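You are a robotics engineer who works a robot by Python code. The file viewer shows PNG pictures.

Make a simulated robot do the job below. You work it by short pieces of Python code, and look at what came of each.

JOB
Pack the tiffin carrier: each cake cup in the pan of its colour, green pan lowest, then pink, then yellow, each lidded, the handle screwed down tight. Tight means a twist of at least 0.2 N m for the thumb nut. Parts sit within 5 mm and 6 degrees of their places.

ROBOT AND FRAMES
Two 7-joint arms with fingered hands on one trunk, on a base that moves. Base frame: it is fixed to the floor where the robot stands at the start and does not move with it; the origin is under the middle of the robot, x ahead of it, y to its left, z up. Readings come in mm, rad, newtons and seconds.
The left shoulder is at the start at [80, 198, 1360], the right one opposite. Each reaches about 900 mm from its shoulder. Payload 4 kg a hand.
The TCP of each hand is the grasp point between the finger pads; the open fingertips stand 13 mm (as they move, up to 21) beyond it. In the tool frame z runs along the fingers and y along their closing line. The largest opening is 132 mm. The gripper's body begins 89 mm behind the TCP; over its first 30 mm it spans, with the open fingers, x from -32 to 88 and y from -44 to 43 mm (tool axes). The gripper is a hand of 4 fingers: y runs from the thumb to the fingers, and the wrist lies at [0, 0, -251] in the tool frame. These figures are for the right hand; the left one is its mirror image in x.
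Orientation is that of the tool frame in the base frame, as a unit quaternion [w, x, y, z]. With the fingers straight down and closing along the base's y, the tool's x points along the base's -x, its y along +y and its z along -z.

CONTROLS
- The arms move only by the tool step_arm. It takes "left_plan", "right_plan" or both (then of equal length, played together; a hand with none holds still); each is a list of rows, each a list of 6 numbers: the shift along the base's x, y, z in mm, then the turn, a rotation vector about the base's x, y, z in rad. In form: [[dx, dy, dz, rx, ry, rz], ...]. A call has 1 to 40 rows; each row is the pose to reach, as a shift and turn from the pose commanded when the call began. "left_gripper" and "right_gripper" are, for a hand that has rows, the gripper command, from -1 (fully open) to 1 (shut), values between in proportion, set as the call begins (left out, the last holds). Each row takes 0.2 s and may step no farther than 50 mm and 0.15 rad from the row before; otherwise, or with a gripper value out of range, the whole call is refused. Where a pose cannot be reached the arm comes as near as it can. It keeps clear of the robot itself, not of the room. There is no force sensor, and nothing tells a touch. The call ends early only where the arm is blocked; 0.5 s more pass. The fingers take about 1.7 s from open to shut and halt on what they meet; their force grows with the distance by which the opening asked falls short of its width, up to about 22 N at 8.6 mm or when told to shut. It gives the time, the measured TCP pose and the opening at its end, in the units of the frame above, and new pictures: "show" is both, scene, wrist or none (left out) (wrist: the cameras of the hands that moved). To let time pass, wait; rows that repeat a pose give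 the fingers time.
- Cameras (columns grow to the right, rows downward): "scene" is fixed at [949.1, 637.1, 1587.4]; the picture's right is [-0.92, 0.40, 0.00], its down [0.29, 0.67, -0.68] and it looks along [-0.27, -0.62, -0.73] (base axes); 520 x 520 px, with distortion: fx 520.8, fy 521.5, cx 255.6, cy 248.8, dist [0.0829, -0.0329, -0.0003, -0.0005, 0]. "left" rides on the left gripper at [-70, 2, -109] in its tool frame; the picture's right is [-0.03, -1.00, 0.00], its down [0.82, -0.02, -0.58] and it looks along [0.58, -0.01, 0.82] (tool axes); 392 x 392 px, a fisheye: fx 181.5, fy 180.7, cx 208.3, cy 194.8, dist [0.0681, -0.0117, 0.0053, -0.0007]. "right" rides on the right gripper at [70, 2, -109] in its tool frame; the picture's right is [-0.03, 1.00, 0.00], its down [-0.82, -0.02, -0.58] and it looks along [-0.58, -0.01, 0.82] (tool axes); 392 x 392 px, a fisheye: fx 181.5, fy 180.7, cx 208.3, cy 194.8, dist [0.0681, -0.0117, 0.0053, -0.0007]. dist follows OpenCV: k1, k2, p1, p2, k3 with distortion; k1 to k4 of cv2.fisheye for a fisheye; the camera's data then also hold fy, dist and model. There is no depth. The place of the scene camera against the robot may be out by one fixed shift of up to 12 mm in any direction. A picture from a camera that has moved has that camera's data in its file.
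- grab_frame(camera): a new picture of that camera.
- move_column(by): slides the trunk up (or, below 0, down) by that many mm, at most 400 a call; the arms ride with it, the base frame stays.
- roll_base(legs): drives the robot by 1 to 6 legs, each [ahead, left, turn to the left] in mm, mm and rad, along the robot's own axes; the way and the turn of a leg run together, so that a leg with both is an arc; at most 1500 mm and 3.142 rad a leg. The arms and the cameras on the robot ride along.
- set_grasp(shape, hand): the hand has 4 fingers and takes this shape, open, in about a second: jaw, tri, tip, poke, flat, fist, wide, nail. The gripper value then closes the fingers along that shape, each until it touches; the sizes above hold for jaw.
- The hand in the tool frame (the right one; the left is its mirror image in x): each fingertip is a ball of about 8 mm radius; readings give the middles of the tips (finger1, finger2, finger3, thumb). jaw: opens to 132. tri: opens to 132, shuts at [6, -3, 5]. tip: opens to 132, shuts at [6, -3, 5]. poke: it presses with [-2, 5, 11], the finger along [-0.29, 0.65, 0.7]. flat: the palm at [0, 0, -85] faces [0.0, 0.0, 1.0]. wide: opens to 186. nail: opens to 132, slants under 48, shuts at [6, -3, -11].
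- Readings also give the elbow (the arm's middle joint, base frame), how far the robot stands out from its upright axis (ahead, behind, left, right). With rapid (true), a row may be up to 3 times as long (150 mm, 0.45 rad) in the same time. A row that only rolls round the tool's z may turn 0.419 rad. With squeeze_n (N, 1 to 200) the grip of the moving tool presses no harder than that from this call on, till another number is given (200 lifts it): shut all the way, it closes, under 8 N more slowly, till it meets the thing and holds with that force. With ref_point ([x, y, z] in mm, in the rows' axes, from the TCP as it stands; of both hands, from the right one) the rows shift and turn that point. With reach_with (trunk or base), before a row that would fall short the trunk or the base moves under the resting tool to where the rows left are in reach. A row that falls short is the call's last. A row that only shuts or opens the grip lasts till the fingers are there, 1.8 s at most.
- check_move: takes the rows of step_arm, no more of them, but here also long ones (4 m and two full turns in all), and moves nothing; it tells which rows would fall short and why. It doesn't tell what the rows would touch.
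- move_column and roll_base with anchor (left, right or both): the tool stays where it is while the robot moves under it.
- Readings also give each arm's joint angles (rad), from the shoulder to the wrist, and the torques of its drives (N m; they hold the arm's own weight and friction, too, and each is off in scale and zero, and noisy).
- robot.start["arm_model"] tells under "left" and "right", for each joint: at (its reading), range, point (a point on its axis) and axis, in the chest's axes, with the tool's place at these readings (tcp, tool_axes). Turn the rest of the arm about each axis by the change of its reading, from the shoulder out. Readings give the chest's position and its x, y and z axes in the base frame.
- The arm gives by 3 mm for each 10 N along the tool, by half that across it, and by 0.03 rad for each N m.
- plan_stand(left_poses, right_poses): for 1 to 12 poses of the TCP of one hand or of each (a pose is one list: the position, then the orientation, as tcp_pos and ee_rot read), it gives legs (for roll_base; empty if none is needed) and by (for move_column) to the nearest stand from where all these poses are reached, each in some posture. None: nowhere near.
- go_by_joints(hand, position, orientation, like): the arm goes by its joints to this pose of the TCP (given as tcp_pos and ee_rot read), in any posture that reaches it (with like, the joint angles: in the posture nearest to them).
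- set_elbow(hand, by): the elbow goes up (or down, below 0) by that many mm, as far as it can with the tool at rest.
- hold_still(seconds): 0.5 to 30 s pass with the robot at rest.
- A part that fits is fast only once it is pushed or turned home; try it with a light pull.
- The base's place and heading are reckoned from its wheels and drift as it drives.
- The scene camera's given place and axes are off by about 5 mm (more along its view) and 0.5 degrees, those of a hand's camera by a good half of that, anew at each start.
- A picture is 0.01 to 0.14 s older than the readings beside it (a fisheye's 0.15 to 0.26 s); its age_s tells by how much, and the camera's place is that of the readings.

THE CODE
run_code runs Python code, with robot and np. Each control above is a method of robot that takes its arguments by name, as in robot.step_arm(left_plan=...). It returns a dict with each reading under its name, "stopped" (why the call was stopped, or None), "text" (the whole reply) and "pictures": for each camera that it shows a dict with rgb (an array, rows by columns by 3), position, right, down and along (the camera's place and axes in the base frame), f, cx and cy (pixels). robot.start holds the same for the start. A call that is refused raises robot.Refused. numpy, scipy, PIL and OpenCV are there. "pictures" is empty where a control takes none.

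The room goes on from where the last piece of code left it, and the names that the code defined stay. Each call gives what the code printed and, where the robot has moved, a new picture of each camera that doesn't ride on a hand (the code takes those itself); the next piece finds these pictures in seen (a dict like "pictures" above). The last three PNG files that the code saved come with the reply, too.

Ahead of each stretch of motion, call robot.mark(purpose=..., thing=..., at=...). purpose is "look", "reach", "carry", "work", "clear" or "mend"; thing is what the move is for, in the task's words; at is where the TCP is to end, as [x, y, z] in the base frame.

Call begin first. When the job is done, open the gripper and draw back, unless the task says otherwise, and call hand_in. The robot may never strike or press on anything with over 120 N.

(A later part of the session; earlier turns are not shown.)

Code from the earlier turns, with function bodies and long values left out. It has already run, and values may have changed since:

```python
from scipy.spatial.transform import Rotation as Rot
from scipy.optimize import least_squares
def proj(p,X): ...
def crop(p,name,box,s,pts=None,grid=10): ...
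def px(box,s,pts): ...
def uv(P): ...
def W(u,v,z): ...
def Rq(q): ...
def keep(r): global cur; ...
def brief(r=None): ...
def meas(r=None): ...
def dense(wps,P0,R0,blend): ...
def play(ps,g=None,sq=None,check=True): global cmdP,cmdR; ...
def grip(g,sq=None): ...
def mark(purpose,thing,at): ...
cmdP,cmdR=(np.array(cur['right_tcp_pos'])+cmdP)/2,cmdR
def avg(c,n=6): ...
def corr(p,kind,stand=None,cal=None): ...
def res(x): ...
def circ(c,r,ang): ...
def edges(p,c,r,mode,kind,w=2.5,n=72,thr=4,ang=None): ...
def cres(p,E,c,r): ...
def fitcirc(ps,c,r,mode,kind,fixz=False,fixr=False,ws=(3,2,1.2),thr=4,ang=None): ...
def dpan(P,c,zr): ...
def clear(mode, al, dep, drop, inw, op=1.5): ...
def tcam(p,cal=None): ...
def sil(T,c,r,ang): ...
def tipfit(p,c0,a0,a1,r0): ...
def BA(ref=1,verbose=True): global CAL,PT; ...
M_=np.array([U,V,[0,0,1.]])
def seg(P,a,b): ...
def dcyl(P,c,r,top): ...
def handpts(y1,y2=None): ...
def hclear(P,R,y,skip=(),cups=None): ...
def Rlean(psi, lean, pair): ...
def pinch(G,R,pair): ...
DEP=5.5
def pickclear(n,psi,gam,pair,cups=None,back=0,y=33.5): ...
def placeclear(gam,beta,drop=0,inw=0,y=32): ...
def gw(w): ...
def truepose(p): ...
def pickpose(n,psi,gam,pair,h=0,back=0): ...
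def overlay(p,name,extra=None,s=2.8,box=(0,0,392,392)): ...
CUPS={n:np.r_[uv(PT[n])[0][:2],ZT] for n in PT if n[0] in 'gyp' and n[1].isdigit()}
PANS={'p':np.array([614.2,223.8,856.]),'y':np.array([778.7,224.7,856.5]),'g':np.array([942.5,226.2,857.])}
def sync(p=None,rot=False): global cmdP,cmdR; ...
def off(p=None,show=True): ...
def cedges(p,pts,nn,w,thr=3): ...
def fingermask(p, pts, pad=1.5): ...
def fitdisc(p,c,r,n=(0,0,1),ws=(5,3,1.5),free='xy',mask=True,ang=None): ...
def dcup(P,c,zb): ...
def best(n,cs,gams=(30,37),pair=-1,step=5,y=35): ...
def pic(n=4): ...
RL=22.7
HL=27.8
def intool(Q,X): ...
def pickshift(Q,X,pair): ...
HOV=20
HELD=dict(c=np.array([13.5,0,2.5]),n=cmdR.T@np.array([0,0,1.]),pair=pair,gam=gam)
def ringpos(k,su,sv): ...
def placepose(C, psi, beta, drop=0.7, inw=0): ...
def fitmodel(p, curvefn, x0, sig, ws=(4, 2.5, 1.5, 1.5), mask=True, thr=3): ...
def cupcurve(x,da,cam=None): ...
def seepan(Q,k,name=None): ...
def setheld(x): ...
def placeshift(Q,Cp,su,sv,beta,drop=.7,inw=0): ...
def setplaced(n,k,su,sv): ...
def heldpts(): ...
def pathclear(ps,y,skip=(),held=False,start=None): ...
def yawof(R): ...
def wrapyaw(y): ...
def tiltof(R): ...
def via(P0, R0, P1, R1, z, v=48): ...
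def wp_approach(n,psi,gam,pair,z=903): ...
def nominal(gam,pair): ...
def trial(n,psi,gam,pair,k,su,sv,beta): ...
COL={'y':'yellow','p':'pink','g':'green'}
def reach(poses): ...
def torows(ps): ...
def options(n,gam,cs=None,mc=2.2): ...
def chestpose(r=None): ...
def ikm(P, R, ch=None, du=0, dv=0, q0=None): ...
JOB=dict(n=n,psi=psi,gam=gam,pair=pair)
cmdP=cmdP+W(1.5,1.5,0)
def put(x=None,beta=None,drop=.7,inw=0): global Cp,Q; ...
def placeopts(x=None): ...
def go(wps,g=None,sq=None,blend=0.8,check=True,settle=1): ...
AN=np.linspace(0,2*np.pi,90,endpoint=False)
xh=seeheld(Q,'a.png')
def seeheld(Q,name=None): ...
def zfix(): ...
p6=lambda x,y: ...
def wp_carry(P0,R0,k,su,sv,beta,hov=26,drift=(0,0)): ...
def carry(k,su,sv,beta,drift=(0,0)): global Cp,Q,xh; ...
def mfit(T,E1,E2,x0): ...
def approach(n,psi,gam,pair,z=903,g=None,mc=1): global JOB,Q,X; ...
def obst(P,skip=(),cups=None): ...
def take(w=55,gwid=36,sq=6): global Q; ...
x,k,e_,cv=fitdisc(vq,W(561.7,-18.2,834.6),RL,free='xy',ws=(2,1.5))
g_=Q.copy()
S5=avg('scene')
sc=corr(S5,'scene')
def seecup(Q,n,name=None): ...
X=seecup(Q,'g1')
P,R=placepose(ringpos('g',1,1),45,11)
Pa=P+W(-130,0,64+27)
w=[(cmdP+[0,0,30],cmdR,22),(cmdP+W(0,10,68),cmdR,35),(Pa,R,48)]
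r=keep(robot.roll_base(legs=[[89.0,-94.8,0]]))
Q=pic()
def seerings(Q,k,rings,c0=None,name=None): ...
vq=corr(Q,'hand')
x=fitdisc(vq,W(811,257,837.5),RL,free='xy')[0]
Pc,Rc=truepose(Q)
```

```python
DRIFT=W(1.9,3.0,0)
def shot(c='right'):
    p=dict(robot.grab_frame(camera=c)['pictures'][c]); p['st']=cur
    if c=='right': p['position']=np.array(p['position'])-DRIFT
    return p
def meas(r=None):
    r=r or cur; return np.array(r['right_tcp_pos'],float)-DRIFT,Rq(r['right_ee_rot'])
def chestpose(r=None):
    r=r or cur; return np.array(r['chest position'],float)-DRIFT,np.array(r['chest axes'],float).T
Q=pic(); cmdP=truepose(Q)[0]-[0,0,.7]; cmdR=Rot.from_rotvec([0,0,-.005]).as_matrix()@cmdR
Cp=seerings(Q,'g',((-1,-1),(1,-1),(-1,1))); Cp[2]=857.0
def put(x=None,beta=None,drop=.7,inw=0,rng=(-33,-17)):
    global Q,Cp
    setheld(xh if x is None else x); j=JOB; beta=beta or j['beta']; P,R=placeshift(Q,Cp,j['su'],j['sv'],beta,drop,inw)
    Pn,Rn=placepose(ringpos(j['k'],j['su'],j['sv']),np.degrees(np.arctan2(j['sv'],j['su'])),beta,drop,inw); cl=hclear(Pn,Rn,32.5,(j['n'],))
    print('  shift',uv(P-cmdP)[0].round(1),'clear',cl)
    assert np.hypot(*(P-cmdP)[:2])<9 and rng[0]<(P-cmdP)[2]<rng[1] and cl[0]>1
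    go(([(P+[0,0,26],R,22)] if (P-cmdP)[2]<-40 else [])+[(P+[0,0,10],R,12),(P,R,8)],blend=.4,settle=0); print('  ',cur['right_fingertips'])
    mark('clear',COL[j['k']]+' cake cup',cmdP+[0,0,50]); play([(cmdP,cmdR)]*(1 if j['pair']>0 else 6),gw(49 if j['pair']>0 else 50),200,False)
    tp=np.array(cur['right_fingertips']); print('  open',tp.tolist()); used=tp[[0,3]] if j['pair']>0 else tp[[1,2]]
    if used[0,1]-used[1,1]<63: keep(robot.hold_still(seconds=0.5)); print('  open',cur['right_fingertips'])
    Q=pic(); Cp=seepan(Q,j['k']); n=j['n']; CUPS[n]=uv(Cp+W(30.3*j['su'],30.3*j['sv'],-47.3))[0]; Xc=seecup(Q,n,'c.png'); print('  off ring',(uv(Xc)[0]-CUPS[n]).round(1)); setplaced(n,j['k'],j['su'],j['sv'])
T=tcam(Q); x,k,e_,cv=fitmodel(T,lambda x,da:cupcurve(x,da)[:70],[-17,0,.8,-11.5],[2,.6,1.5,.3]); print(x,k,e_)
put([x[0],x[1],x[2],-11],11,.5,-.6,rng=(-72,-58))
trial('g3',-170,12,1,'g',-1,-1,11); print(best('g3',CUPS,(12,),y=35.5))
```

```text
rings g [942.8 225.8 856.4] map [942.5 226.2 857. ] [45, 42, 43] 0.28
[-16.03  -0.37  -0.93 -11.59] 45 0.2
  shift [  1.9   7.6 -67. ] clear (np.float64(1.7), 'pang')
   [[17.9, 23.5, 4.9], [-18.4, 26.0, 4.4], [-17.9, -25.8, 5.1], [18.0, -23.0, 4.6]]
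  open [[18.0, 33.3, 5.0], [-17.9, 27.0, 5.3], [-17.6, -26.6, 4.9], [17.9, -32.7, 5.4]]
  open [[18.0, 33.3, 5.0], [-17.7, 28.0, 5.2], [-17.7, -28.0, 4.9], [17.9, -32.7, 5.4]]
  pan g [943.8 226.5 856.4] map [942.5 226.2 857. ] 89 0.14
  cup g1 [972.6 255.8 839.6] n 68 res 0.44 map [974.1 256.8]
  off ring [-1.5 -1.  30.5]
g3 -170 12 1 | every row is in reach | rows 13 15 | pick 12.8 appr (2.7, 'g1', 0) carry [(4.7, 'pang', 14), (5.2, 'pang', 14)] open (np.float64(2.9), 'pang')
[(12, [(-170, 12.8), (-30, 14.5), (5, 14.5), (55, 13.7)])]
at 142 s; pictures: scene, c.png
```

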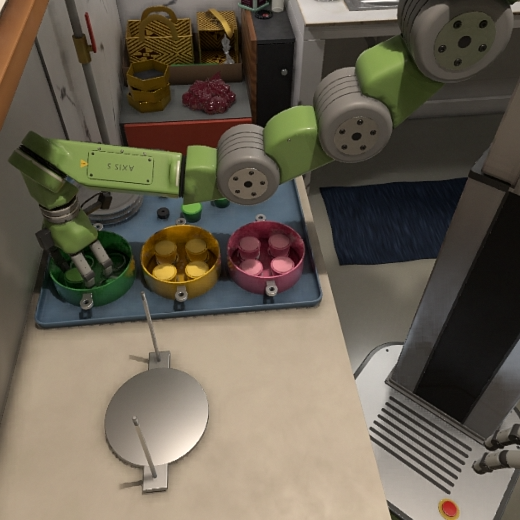

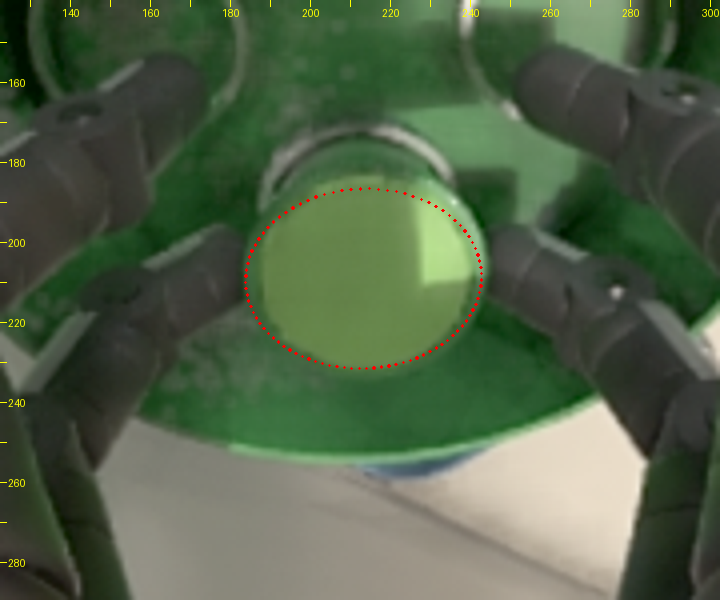

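```python
keep(robot.hold_still(seconds=1.0)); print(cur['right_fingertips'],cur['right_gripper_width'])
Q=pic(); Cp=seepan(Q,'g'); CUPS['g1']=uv(Cp+W(30.3,30.3,-47.3))[0]; Xc=seecup(Q,'g1','a.png'); print((uv(Xc)[0]-CUPS['g1']).round(1)); setplaced('g1','g',1,1)
```

```text
[[18.0, 33.3, 5.0], [-18.1, 32.2, 4.6], [-17.6, -32.1, 5.3], [17.9, -32.7, 5.4]] 50.1
  pan g [943.9 226.4 856.3] map [942.5 226.2 857. ] 88 0.13
  cup g1 [972.6 256.  837.9] n 97 res 0.27 map [974.2 256.7]
[-1.6 -0.7 28.9]
at 143 s; pictures: scene, a.png
```

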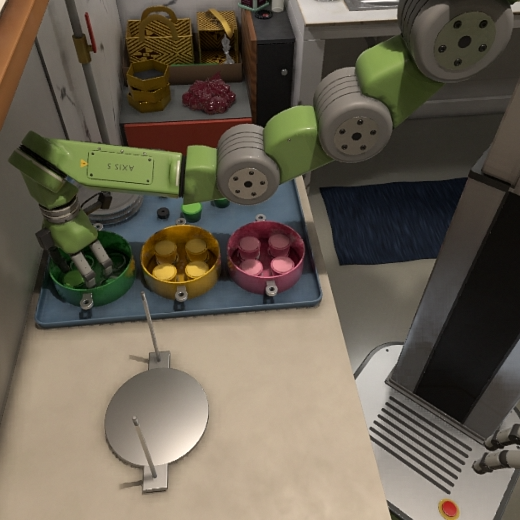

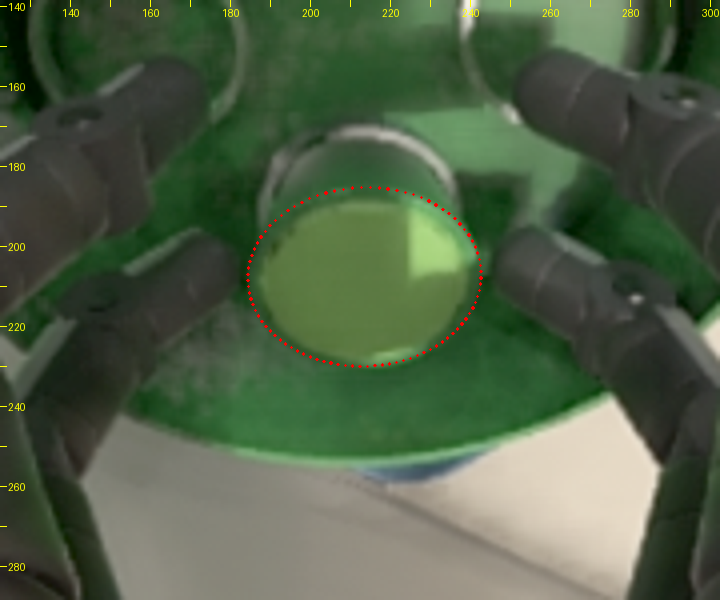

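```python
approach('g3',-170,12,1); take(); carry('g',-1,-1,11); Cr=seerings(Q,'g',((1,-1),(-1,1)))
```

```text
path [(2.7, 'g1', 0), (7.9, 'g1', 0), (9.1, 'g3', 12)]
t 146.1 stop None uvz [646.2  28.8 860. ] yaw 10.2 zax [ 0.2   0.04 -0.98] w 50.2 chest 1311.3 q [ 1.73 -0.34  0.67  1.69  2.37  2.49 -0.42]
  true-cmd uvz [-0.7 -0.4  2.5] mrad [ 6. -0.  5.] reading-cmd [0.  0.5 2.1]
  cup g3 [625.2  21.8 833.2] n 82 res 0.17 map [628.   22.5]
  shift [ -2.1  -0.2 -23.9]
  dz seen -23.9 by command -20.0
  cup g3 [626.7  23.4 833.3] n 56 res 0.44 map [628.   22.5]
  in tool [15.   1.5  1.5] nominal [16.8  0.   0. ] [[18.1, 35.3, 4.8], [-18.8, 35.9, 5.7], [-18.4, -35.0, 5.2], [18.2, -36.4, 5.6]]
  grip 36.0 [[18.7, 28.4, 5.9], [-17.3, 18.5, 2.6], [-18.3, -17.1, 3.3], [18.8, -26.5, 5.2]]
  path [(12.2, 'g2', 0), (12.9, 'held:pang', 11), (12.9, 'held:pang', 12)]
t 151.8 stop None uvz [928.4 215.7 869. ] yaw 44.9 zax [ 0.01  0.01 -1.  ] w 35.9 chest 1317.0 q [ 0.94  0.47  0.36  0.99  2.33  2.27 -0.15]
   [[18.5, 28.6, 6.2], [-18.2, 20.8, 4.1], [-18.1, -21.0, 4.0], [18.8, -26.5, 5.2]]
  true-cmd uvz [-2.8  0.7  1.4] mrad [ 3.  2. -3.] reading-cmd [-1.6  0.9  1.2]
  held [18.  -0.6 -2.1 15. ] was [16.8  0.   0. ] 12.0 62 0.31
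  pan g [943.2 227.  858.1] map [942.5 226.2 857. ] 67 0.13
  rings g [942.8 226.4 856.6] map [942.5 226.2 857. ] [14, 16] 0.33
at 152 s; pictures: scene, a.png, b.png
```

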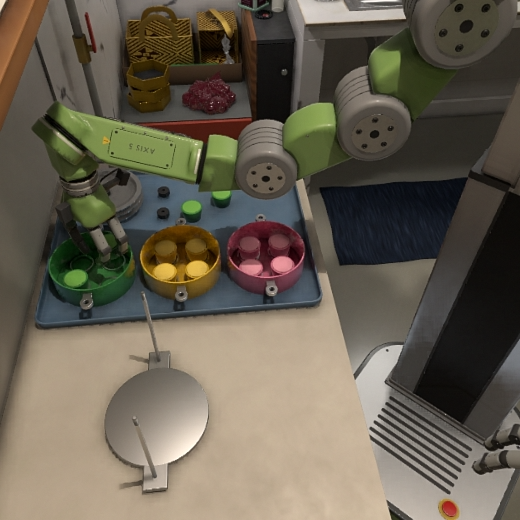

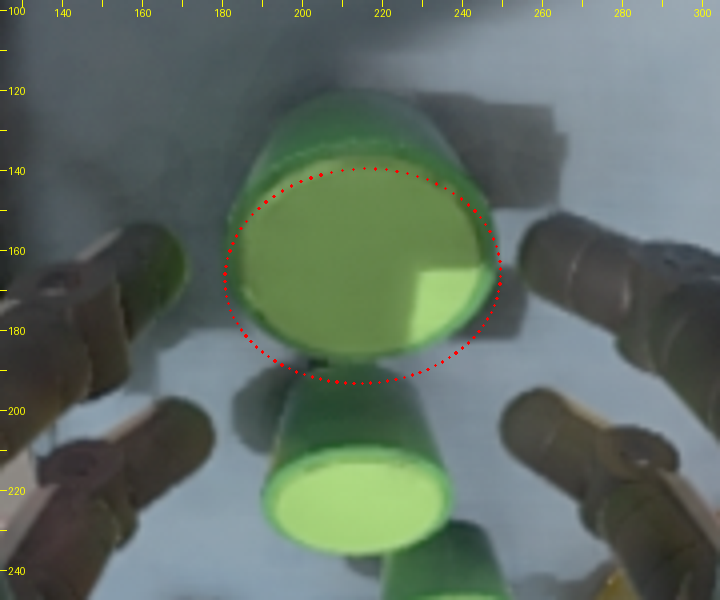

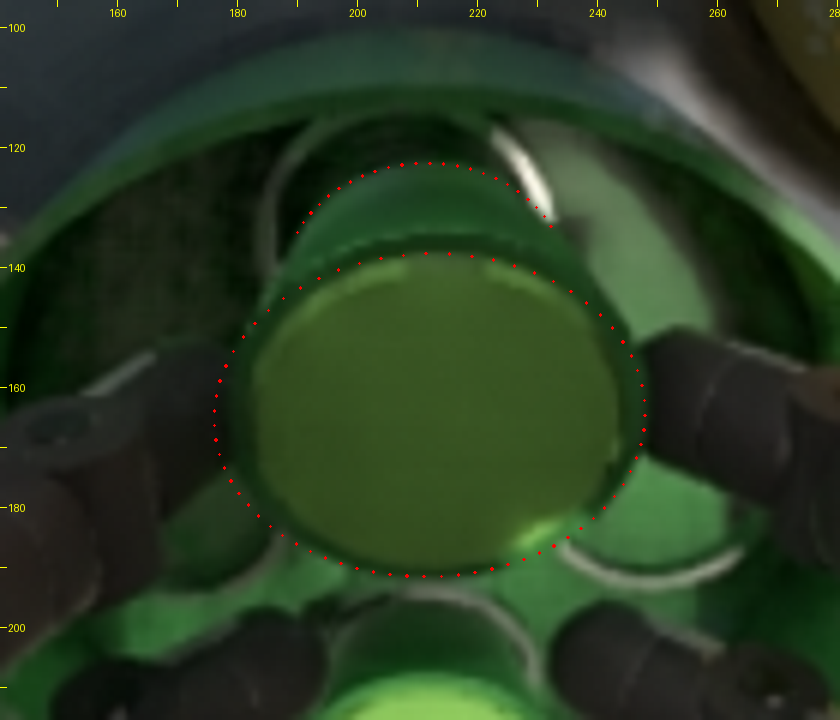

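```python
T=tcam(Q); b0=(142,96)
E1=px(b0,6,[(222,385),(240,320),(320,255),(435,232),(550,255),(628,320),(648,395),(610,495),(530,560),(430,575),(330,555),(250,490)])
E2=px(b0,6,[(310,215),(360,178),(430,163),(500,178),(548,215)])
x,er=mfit(T,E1,E2,[18,0,0,12]); print(x,er); crop((255*(Q['rgb']/255.)**.6).astype(np.uint8),'b.png',(142,96,282,216),6,proj(T,cupcurve(x,0)))
```

```text
[19.41  0.53 -1.72 10.82] 0.6332610130043612
at 152 s; pictures: b.png
```

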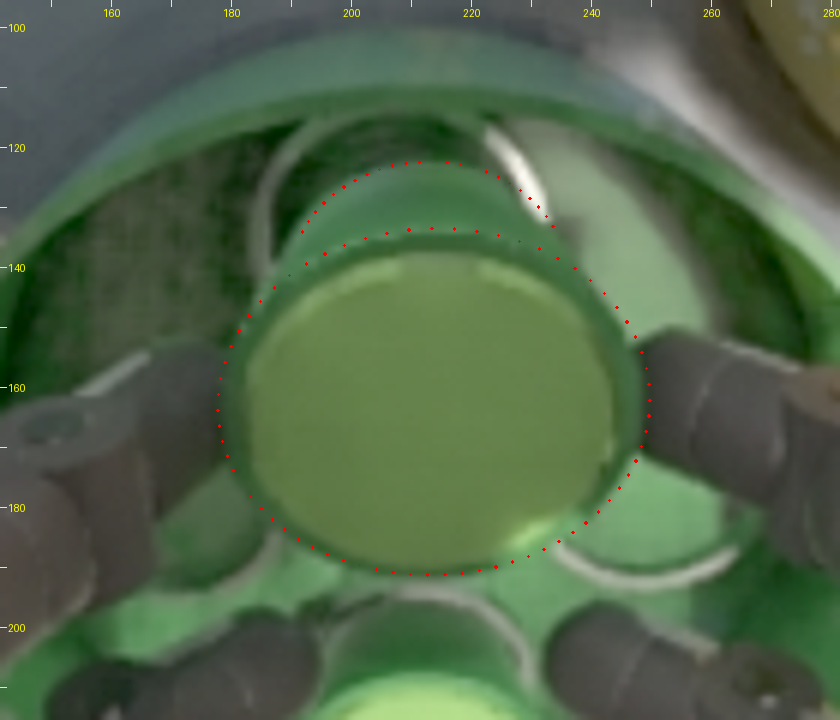

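```python
Cp=(Cp+Cr)/2; Cp[2]=857.6; put([19,.4,-1,11.5],10,.5,-.4)
cmdP=cmdP+W(-1,.3,1.2)
print(best('g2',CUPS,(38,),y=35.5)); trial('g2',150,38,1,'g',-1,1,22)
approach('g2',150,38,1)
```

```text
shift [  4.5   0.4 -28. ] clear (np.float64(2.9), 'pang')
   [[18.0, 26.8, 5.3], [-18.4, 24.3, 5.5], [-18.5, -23.6, 4.9], [18.8, -26.5, 5.2]]
  open [[18.1, 33.8, 6.1], [-18.1, 31.5, 4.8], [-18.0, -32.0, 5.2], [17.3, -32.9, 5.3]]
  pan g [943.9 227.5 857.5] map [942.5 226.2 857. ] 82 0.2
  cup g3 [915.7 196.5 837.2] n 125 res 0.26 map [913.6 197.2]
  off ring [ 2.1 -0.7 27. ]
[(38, [(-120, 14.5), (-80, 12.9), (70, 14.5), (145, 12.4)])]
g2 150 38 1 | every row is in reach | rows 15 15 | pick 11.3 appr (2.1, 'g3', 0) carry [(1.5, 'g1', 14), (4.2, 'g1', 14)] open (np.float64(1.5), 'g1')
  path [(2.1, 'g3', 0), (7.9, 'g3', 0), (9.1, 'g2', 14)]
t 158.4 stop None uvz [704.4  32.3 864.3] yaw -29.9 zax [ 0.53 -0.3  -0.79] w 47.7 chest 1316.8 q [ 1.58 -0.41  0.26  2.08  2.85  1.52  0.89]
  true-cmd uvz [ 0.2 -0.6 -0. ] mrad [3. 4. 3.] reading-cmd [ 0.8 -0.5 -0. ]
  cup g2 [693.9  33.5 833.9] n 89 res 0.2 map [692.1  35.4]
  shift [  1.7  -1.2 -20.8]
at 158 s; pictures: scene, c.png, a.png
```

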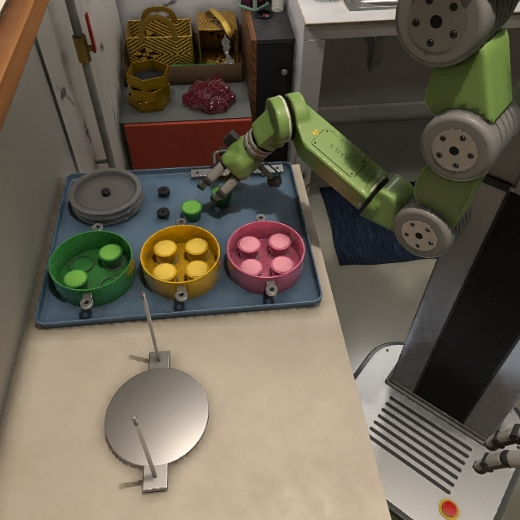

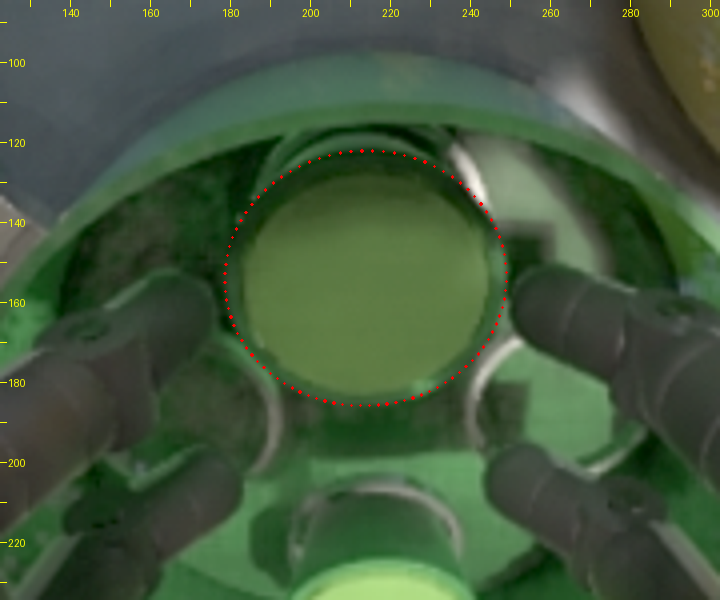

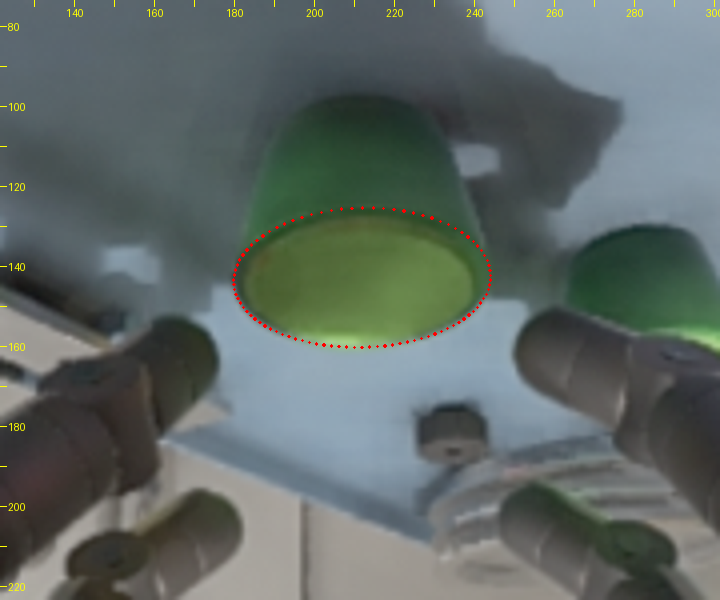

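```python
take(); carry('g',-1,1,22); placeopts()
crop((255*(Q['rgb']/255.)**.6).astype(np.uint8),'b.png',(142,96,282,216),6,proj(tcam(Q),cupcurve(xh,0))[::2])
```

```text
dz seen -20.8 by command -20.0
Traceback (most recent call last):
  File "code101", line 2, in <module>
    take(); carry('g',-1,1,22); placeopts()
    ~~~~^^
  File "code92", line 7, in take
    tgt=cmdP+d; go([(tgt+[0,0,16.5],None,7),(tgt,None,9)],g=gw(w),sq=200,blend=.4,settle=0)
                ~~^^^^^^^^^^^^^^^^^^^^^^^^^^^^^^^^^^^^^^^^^^^^^^^^^^^^^^^^^^^^^^^^^^^^^^^^^
  File "code60", line 3, in go
    ps=dense(wps,cmdP,cmdR,blend); return play(ps+[ps[-1]]*settle,g,sq,check)
                                          ~~~~^^^^^^^^^^^^^^^^^^^^^^^^^^^^^^^
  File "code16", line 33, in play
    if 'every row' not in c['text']: raise RuntimeError(c['text'][:400])
                                     ^^^^^^^^^^^^^^^^^^^^^^^^^^^^^^^^^^^
RuntimeError: right hand would fall short: row 3 (row 3: joint 5 at its end (1 is at the shoulder); short by 4.0 mm and 0.0 rad; another posture of the arm reaches the last pose; with reach_with the robot looks for a place from which the rows are in reach)
right fingertips at the last pose, as now bent (base frame): [[699.0, -155.0, 829.0], [719.0, -176.0, 851.0], [671.0, -220.0, 851.0], [651.0, -198.0, 829.0]]
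at 158 s; pictures: scene
```

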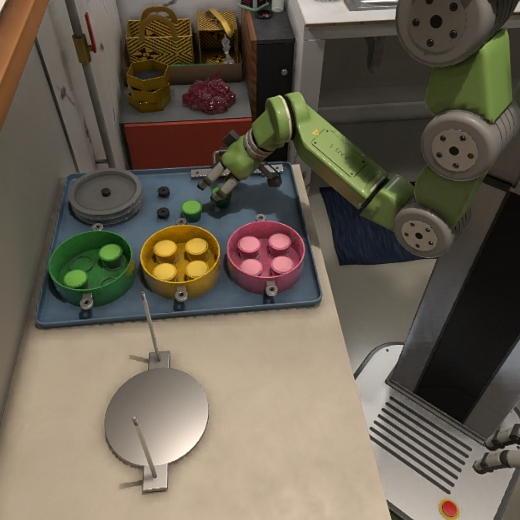

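```python
d=pickshift(Q,X,1); d[2]=-20.4; G=cmdP+d+cmdR@[18,0,5]; R=Rlean(141,38,1); tgt=pinch(G,R,1); print(pickclear('g2',141,38,1,None,0,35.5))
go([(tgt+[0,0,16.5],R,7),(tgt,R,9)],g=gw(55),sq=200,blend=.4,settle=0); brief()
Q=pic(); X2=seecup(Q,'g2','a.png'); t=intool(Q,X2); nominal(38,1); print(t,HELD['c']); assert np.linalg.norm(t-HELD['c'])<4
grip(gw(36),6); print(cur['right_fingertips']); tp=np.array(cur['right_fingertips']); assert 52<tp[0,1]-tp[3,1]<62
carry('g',-1,1,22); placeopts()
crop((255*(Q['rgb']/255.)**.6).astype(np.uint8),'b.png',(142,96,282,216),6,proj(tcam(Q),cupcurve(xh,0))[::2])
```

```text
(np.float64(12.6), 'g4')
t 159.6 stop None uvz [706.4  30.7 845.2] yaw -39.0 zax [ 0.48 -0.39 -0.79] w 54.4 chest 1316.8 q [ 1.48 -0.41  0.22  2.05  2.73  1.42  1.18]
  cup g2 [694.5  34.2 833.6] n 104 res 0.25 map [692.1  35.4]
[16.81 -1.51  2.7 ] [14.55  0.    1.09]
[[17.6, 27.9, 4.5], [-18.2, 16.9, 3.2], [-18.2, -17.1, 3.5], [18.0, -26.6, 5.2]]
  path [(14.8, 'held:pang', 11), (14.8, 'held:pang', 11), (15.7, 'held:pang', 10)]
t 164.8 stop None uvz [932.4 242.1 875.4] yaw -45.0 zax [ 0.2  -0.2  -0.96] w 35.9 chest 1317.6 q [0.78 0.35 0.28 1.3  2.2  2.14 1.6 ]
   [[17.6, 27.9, 4.5], [-18.0, 19.9, 4.5], [-18.2, -20.8, 3.9], [18.0, -26.6, 5.2]]
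  true-cmd uvz [-1.3  0.   0. ] mrad [-3. -4.  1.] reading-cmd [0.4 0.6 1.2]
  held [15.3  0.3  2.  31.9] was [14.6  0.   1.1] 38.0 43 0.33
  pan g [942.  226.2 857.9] map [942.5 226.2 857. ] 71 0.11
  beta 18 [(1, 1.9, 1.1), (2.5, 2.3, 2.6)]
  beta 20 [(1, 3.1, 0.2), (2.5, 3.4, 1.7)]
  beta 22 [(1, 4.2, -0.7), (2.5, 4.5, 0.8)]
  beta 24 [(1, 5.3, -1.7), (2.5, 5.6, -0.2)]
at 165 s; pictures: scene, a.png, b.png
```

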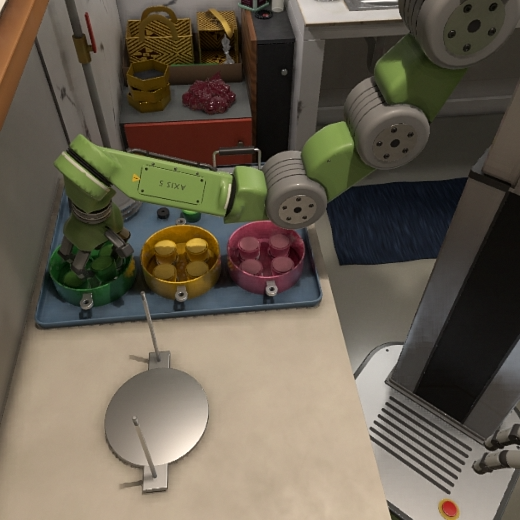

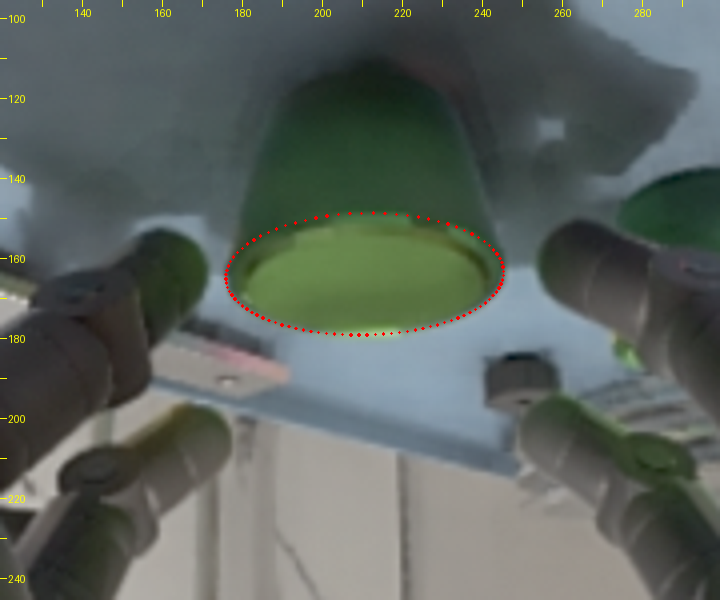

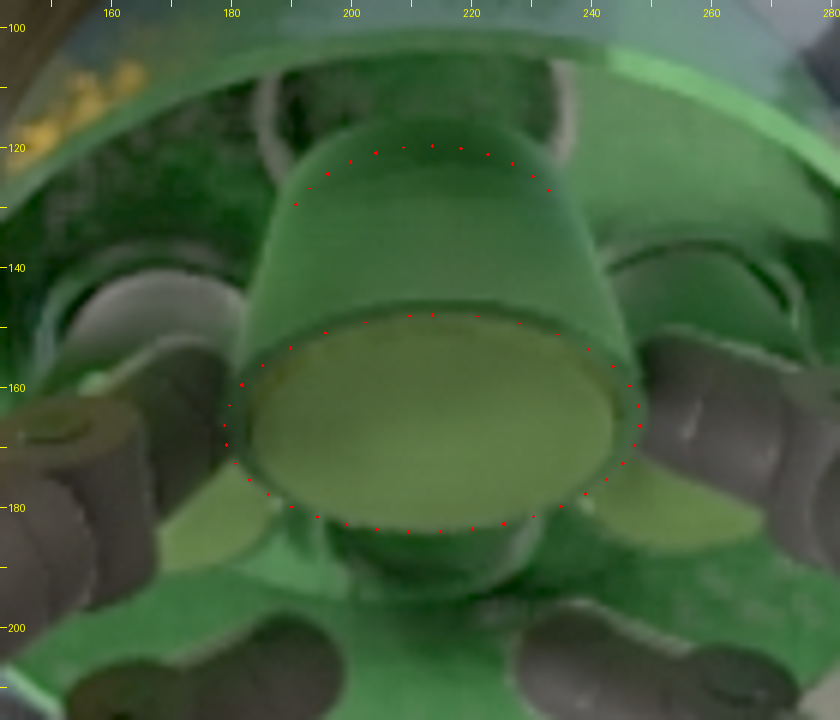

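```python
T=tcam(Q)
E1=px(b0,6,[(222,412),(255,352),(340,311),(435,299),(530,311),(615,352),(648,408),(615,470),(530,518),(435,532),(340,518),(255,472)])
E2=px(b0,6,[(305,165),(360,128),(430,115),(500,128),(552,168)])
x,er=mfit(T,E1,E2,[16,0,1,30]); print(x,er); crop((255*(Q['rgb']/255.)**.6).astype(np.uint8),'b.png',(142,96,282,216),6,proj(T,cupcurve(x,0))[::2])
setheld(x); H,r_=handpts(32.5)
for beta in (12,14,16,18):
    o=[]
    for drop in (1,2.5):
        P,R=placepose(ringpos('g',-1,1),135,beta,drop); D=obst((H@R.T+P)@M_.T,('g2',)); o.append((drop,round(float((D['pang']-r_).min()),1),round(float((D['g1']-r_).min()),1)))
    print(beta,o)
```

```text
[19.1   0.53 -3.47 32.25] 1.5624227541162767
12 [(1, -0.1, -0.0), (2.5, 0.5, 1.5)]
14 [(1, 1.2, -1.0), (2.5, 1.6, 0.5)]
16 [(1, 2.4, -2.0), (2.5, 2.7, -0.5)]
18 [(1, 3.5, -3.0), (2.5, 3.8, -1.5)]
at 165 s; pictures: b.png
```

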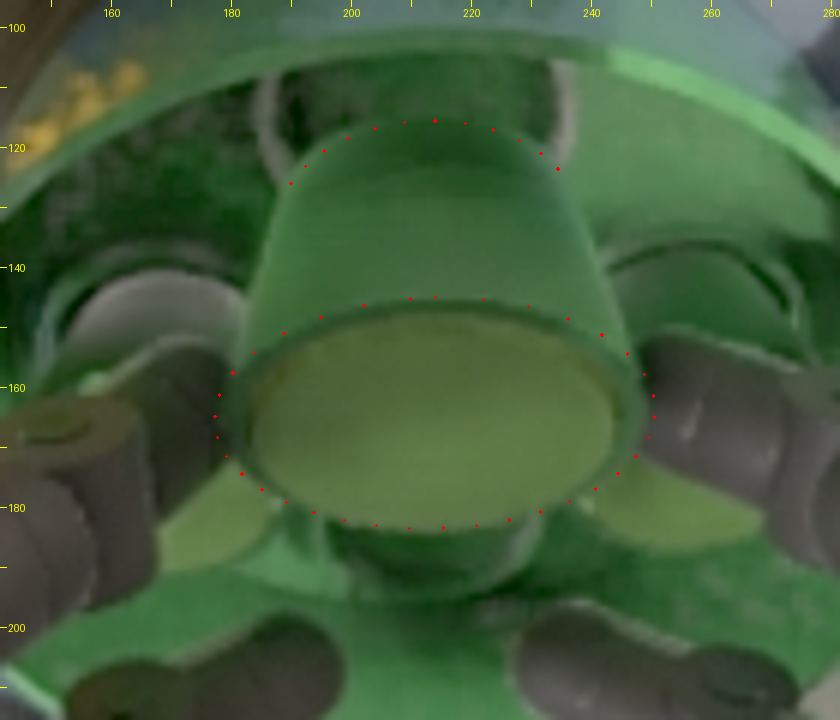

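```python
xg=np.array([17,0.4,-0.8,31.]); setheld(xg); H,r=handpts(32.5)
for beta in (14,15,16,17,18,20):
    o=[]
    for drop,inw in ((1,0),(2.5,0),(2.5,-.3),(2.5,.5),(3.5,0)):
        P,R=placepose(ringpos('g',-1,1),135,beta,drop,inw); D=obst((H@R.T+P)@M_.T,('g2',))
        o.append((drop,inw,round(float((D['pang']-r).min()),1),round(float(min((D[m]-r).min() for m in CUPS if m!='g2')),1)))
    print(beta,o)
T=tcam(Q); cv=proj(T,cupcurve(xg,0)); m=cv.mean(0).astype(int)
g_=(255*(Q['rgb']/255.)**.65).astype(np.uint8)
crop(g_,'b.png',(m[0]-70,m[1]-60,m[0]+70,m[1]+60),6,cv); crop(g_,'a.png',(0,0,392,392),2.5,None,20)
print(RL,HL,DEP,HOV)
```

```text
14 [(1, 0, 0.3, 0.1), (2.5, 0, 0.9, 1.6), (2.5, -0.3, 0.7, 1.6), (2.5, 0.5, 1.1, 1.6), (3.5, 0, 1.3, 2.6)]
15 [(1, 0, 0.9, -0.3), (2.5, 0, 1.5, 1.2), (2.5, -0.3, 1.3, 1.2), (2.5, 0.5, 1.8, 1.2), (3.5, 0, 1.9, 2.2)]
16 [(1, 0, 1.5, -0.8), (2.5, 0, 2.1, 0.7), (2.5, -0.3, 1.9, 0.7), (2.5, 0.5, 2.4, 0.7), (3.5, 0, 2.5, 1.7)]
17 [(1, 0, 2.1, -1.2), (2.5, 0, 2.7, 0.3), (2.5, -0.3, 2.5, 0.3), (2.5, 0.5, 3.0, 0.3), (3.5, 0, 3.0, 1.3)]
18 [(1, 0, 2.7, -1.7), (2.5, 0, 3.3, -0.2), (2.5, -0.3, 3.1, -0.2), (2.5, 0.5, 3.6, -0.2), (3.5, 0, 3.5, 0.8)]
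20 [(1, 0, 3.9, -2.7), (2.5, 0, 4.4, -1.2), (2.5, -0.3, 4.2, -1.2), (2.5, 0.5, 4.7, -1.2), (3.5, 0, 4.5, -0.2)]
22.7 27.8 5.5 20
at 165 s; pictures: b.png, a.png
```

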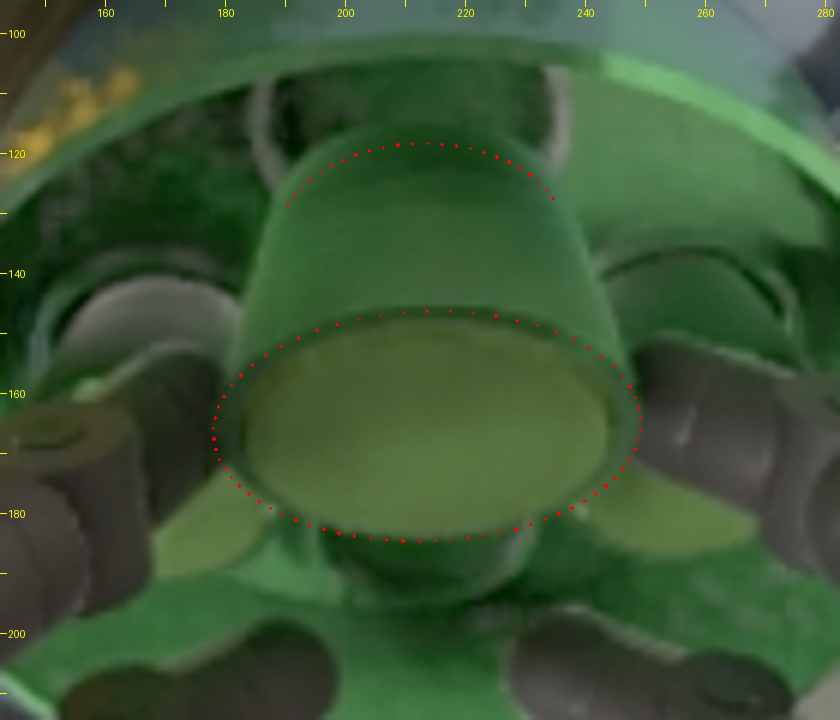

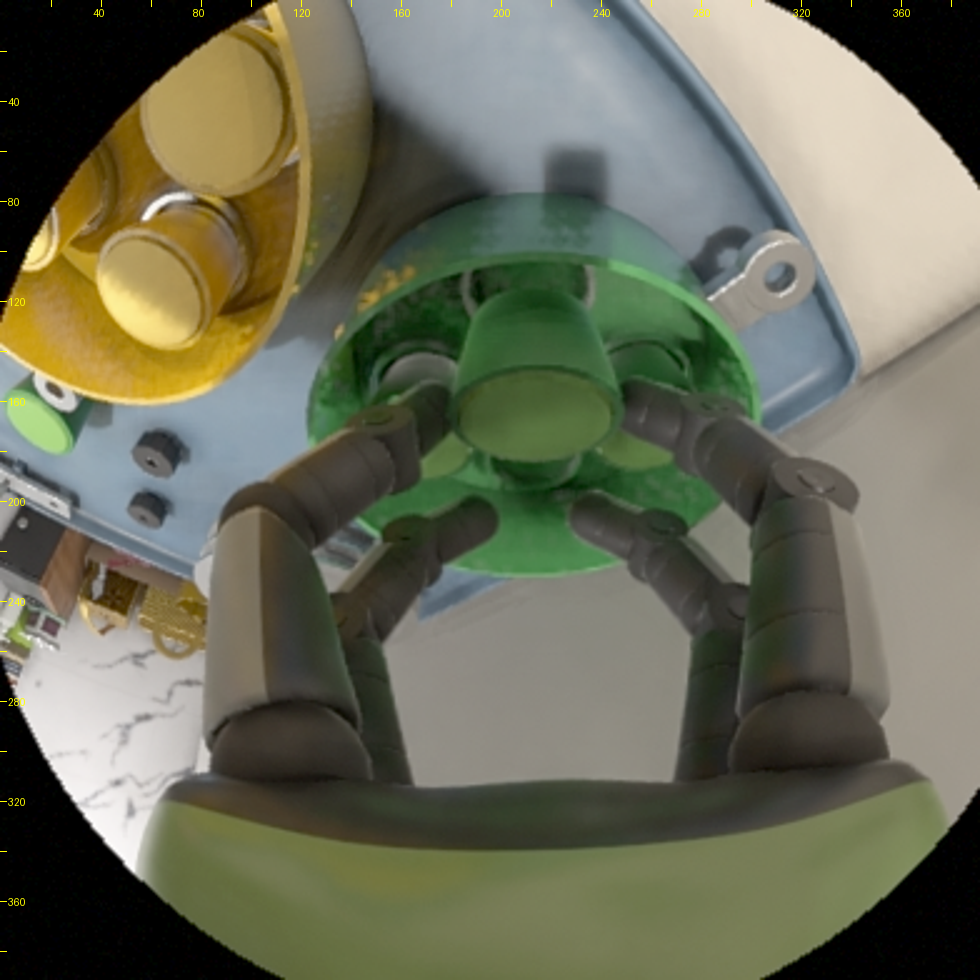

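```python
Q2=pic(10)
a=Q2['rgb'][95:200,160:270].astype(float); lo,hi=np.percentile(a,[1,97]); b=np.clip((a-lo)/(hi-lo),0,1)**.7*255
g_=Q2['rgb'].copy(); g_[95:200,160:270]=b.astype(np.uint8)
crop(g_,'a.png',(165,100,265,195),10,None,5)
np.set_printoptions(linewidth=220)
print('row166',Q2['rgb'][166,172:188,1],Q2['rgb'][166,240:256,1]); print('row166 r',Q2['rgb'][166,172:188,0],Q2['rgb'][166,240:256,0])
print('col213',Q2['rgb'][104:152,213,1]); print('col213',Q2['rgb'][176:192,213,1]); print(cur['right_fingertips'])
```

```text
row166 [14 14 13 12 10 12 19 23 24 24 25 22 32 40 44 45] [74 74 76 76 56 49 53 55 51 45 34 32 33 33 34 36]
row166 r [11 11 11 10  8  9 13 14 12 12 14 11 20 26 29 29] [49 50 52 53 35 28 28 30 30 31 28 32 33 34 35 37]
col213 [50 37 37 40 40 41 41 41 41 42 43 39 34 33 31 30 29 28 29 33 40 41 41 44 45 50 53 54 55 55 56 57 56 56 57 58 58 59 59 59 60 58 41 37 46 51 51 53]
col213 [78 76 75 74 72 72 72 69 58 36 30 30 28 27 22 22]
[[17.6, 27.9, 4.5], [-18.0, 19.9, 4.5], [-18.2, -20.8, 3.9], [18.0, -26.6, 5.2]]
at 165 s; pictures: a.png
```

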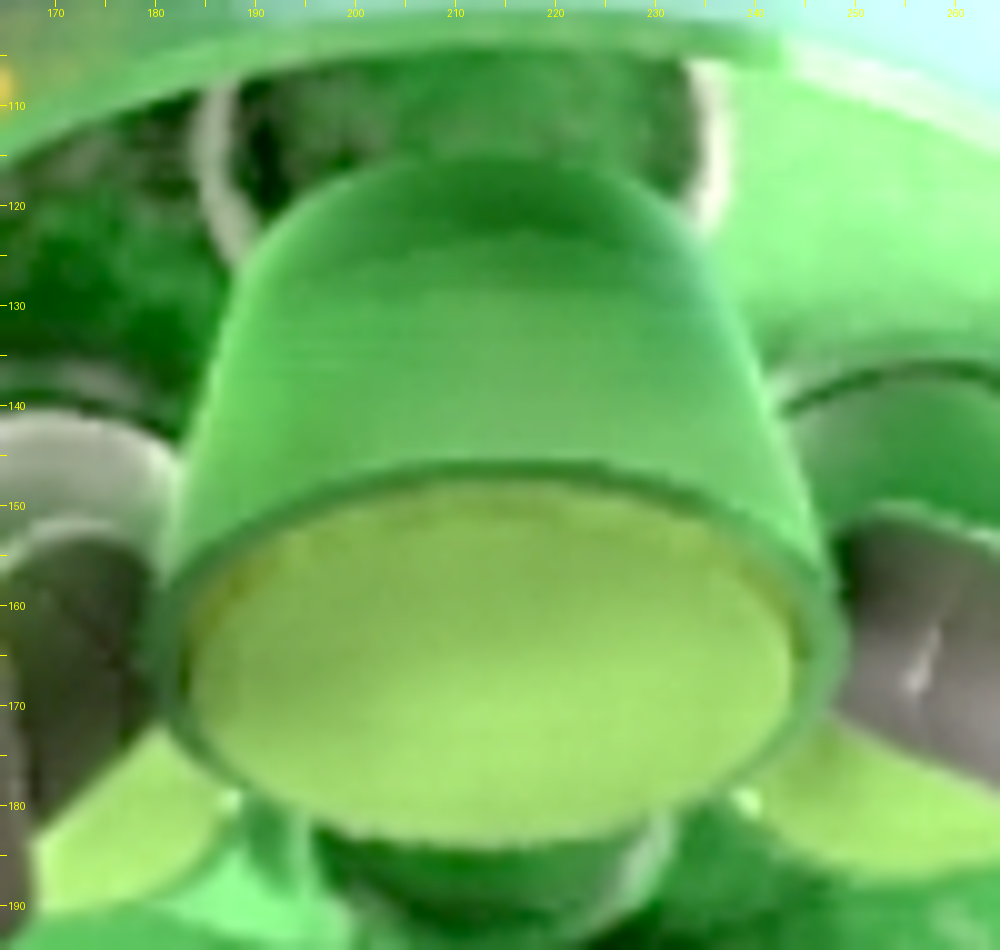

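```python
bx=(165,100,265,195); T=tcam(Q2)
E1=px(bx,10,[(135,640),(150,590),(185,560),(250,520),(330,488),(420,465),(500,458),(590,463),(680,485),(760,520),(820,565),(848,630),(838,690),(800,740),(740,785),(160,720),(200,765),(240,790)])
E2=px(bx,10,[(290,210),(350,178),(430,158),(500,155),(570,165),(640,192),(690,230)])
def res(x,HL_=HL,rb=17.4):
    c=x[:3]; t=np.radians(x[3]); n=np.array([-np.sin(t),0,-np.cos(t)]); out=[]
    for E,cc,r in ((E1,c,RL),(E2,c-HL_*n,rb)):
        ax=np.array([np.cos(t),0,-np.sin(t)]); an=np.linspace(0,6.283,1500); cv=proj(T,cc+r*(np.cos(an)[:,None]*ax+np.sin(an)[:,None]*np.array([0,1.,0])))
        m=cv.mean(0); D=np.linalg.norm(E[:,None]-cv[None],axis=2); k=D.argmin(1); tn=cv[(k+1)%1500]-cv[k-1]; nn=np.c_[tn[:,1],-tn[:,0]]; nn/=np.linalg.norm(nn,axis=1)[:,None]
        out.append(((E-cv[k])*nn).sum(1))
    return np.concatenate(out)
for t in (29,31,33,35,37):
    o=least_squares(lambda y:res(np.r_[y,t]),xg[:3],diff_step=None,x_scale=1,jac='3-point'); x=np.r_[o.x,t]; b=x[:3]+HL*np.array([np.sin(np.radians(t)),0,np.cos(np.radians(t))])
    c16,s16=np.cos(np.radians(16)),np.sin(np.radians(16))
    print(t,o.x.round(1),'rms',np.sqrt((o.fun**2).mean()).round(2),'lip',np.sqrt((o.fun[:18]**2).mean()).round(2),'base',o.fun[18:].mean().round(2),'axis x at z5',(x[0]+(5-x[2])*np.tan(np.radians(t))).round(1),'base out/down',(b[0]*c16-b[2]*s16).round(1),(b[0]*s16+b[2]*c16).round(1))
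```

```text
29 [18.7  0.4 -2.6] rms 1.57 lip 1.34 base 2.02 axis x at z5 22.9 base out/down 24.9 29.7
31 [18.8  0.4 -2.7] rms 1.0 lip 0.85 base 1.27 axis x at z5 23.5 base out/down 26.1 29.4
33 [19.   0.4 -2.8] rms 0.52 lip 0.48 base 0.54 axis x at z5 24.0 base out/down 27.1 29.2
35 [19.1  0.3 -2.7] rms 0.57 lip 0.64 base -0.15 axis x at z5 24.5 base out/down 28.2 29.0
37 [19.2  0.3 -2.5] rms 1.09 lip 1.18 base -0.81 axis x at z5 24.9 base out/down 29.1 28.9
at 165 s; pictures: none, as the robot has not moved
```

```python
xg=np.array([18.4,0.35,-1.7,33.7]); setheld(xg); H,r=handpts(32.5); H2,r2=handpts(27.5,20.5)
for beta in (11,12,13,14,15,16,18):
    o=[]
    for drop,inw in ((1,0),(2,0),(2,-1),(3,-.5)):
        P,R=placepose(ringpos('g',-1,1),135,beta,drop,inw); D=obst((H@R.T+P)@M_.T,('g2',)); D2=obst((H2@R.T+P)@M_.T,('g2',))
        o.append((drop,inw,round(float((D['pang']-r).min()),1),round(float(min((D[m]-r).min() for m in CUPS if m!='g2')),1),round(float(min((D2[m]-r2).min() for m in CUPS if m!='g2')),1)))
    print(beta,o)
```

```text
11 [(1, 0, -1.1, 2.8, 2.8), (2, 0, -0.9, 3.8, 3.8), (2, -1, -1.5, 3.8, 3.8), (3, -0.5, -0.9, 4.8, 4.8)]
12 [(1, 0, -0.5, 2.3, 2.3), (2, 0, -0.3, 3.3, 3.3), (2, -1, -0.9, 3.3, 3.3), (3, -0.5, -0.2, 4.3, 4.3)]
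13 [(1, 0, 0.1, 1.9, 1.9), (2, 0, 0.3, 2.9, 2.9), (2, -1, -0.3, 2.9, 2.9), (3, -0.5, 0.4, 3.9, 3.9)]
14 [(1, 0, 0.7, 1.4, 1.4), (2, 0, 1.0, 2.4, 2.4), (2, -1, 0.3, 2.4, 2.4), (3, -0.5, 1.0, 3.4, 3.4)]
15 [(1, 0, 1.3, 1.0, 1.0), (2, 0, 1.6, 2.0, 2.0), (2, -1, 0.9, 2.0, 2.0), (3, -0.5, 1.6, 3.0, 3.0)]
16 [(1, 0, 1.9, 0.5, 0.5), (2, 0, 2.1, 1.5, 1.5), (2, -1, 1.5, 1.5, 1.5), (3, -0.5, 2.2, 2.5, 2.5)]
18 [(1, 0, 3.0, -0.5, -0.5), (2, 0, 3.3, 0.5, 0.5), (2, -1, 2.7, 0.5, 0.5), (3, -0.5, 3.4, 1.5, 1.5)]
at 165 s; pictures: none, as the robot has not moved
```

```python
zfix(); mark('carry','green cake cup',cmdP-[0,0,25]); put(xg,15.5,2.2,0)
g_=(255*(Q['rgb']/255.)**.6).astype(np.uint8); crop(g_,'a.png',(130,70,300,230),6,None,10)
```

```text
shift [  1.1  -0.7 -26. ] clear (np.float64(1.9), 'pang')
   [[17.6, 27.9, 4.5], [-17.8, 22.5, 4.3], [-17.6, -23.2, 5.3], [17.9, -27.8, 5.0]]
  open [[17.7, 32.9, 4.5], [-18.0, 28.7, 5.2], [-18.4, -29.5, 5.0], [18.3, -33.4, 5.4]]
  pan g [942.7 226.1 856.9] map [942.5 226.2 857. ] 67 0.21
  cup g2 [910.4 257.2 838.3] n 100 res 0.41 map [912.4 256.4]
  off ring [-2.   0.8 28.7]
at 167 s; pictures: scene, c.png, a.png
```

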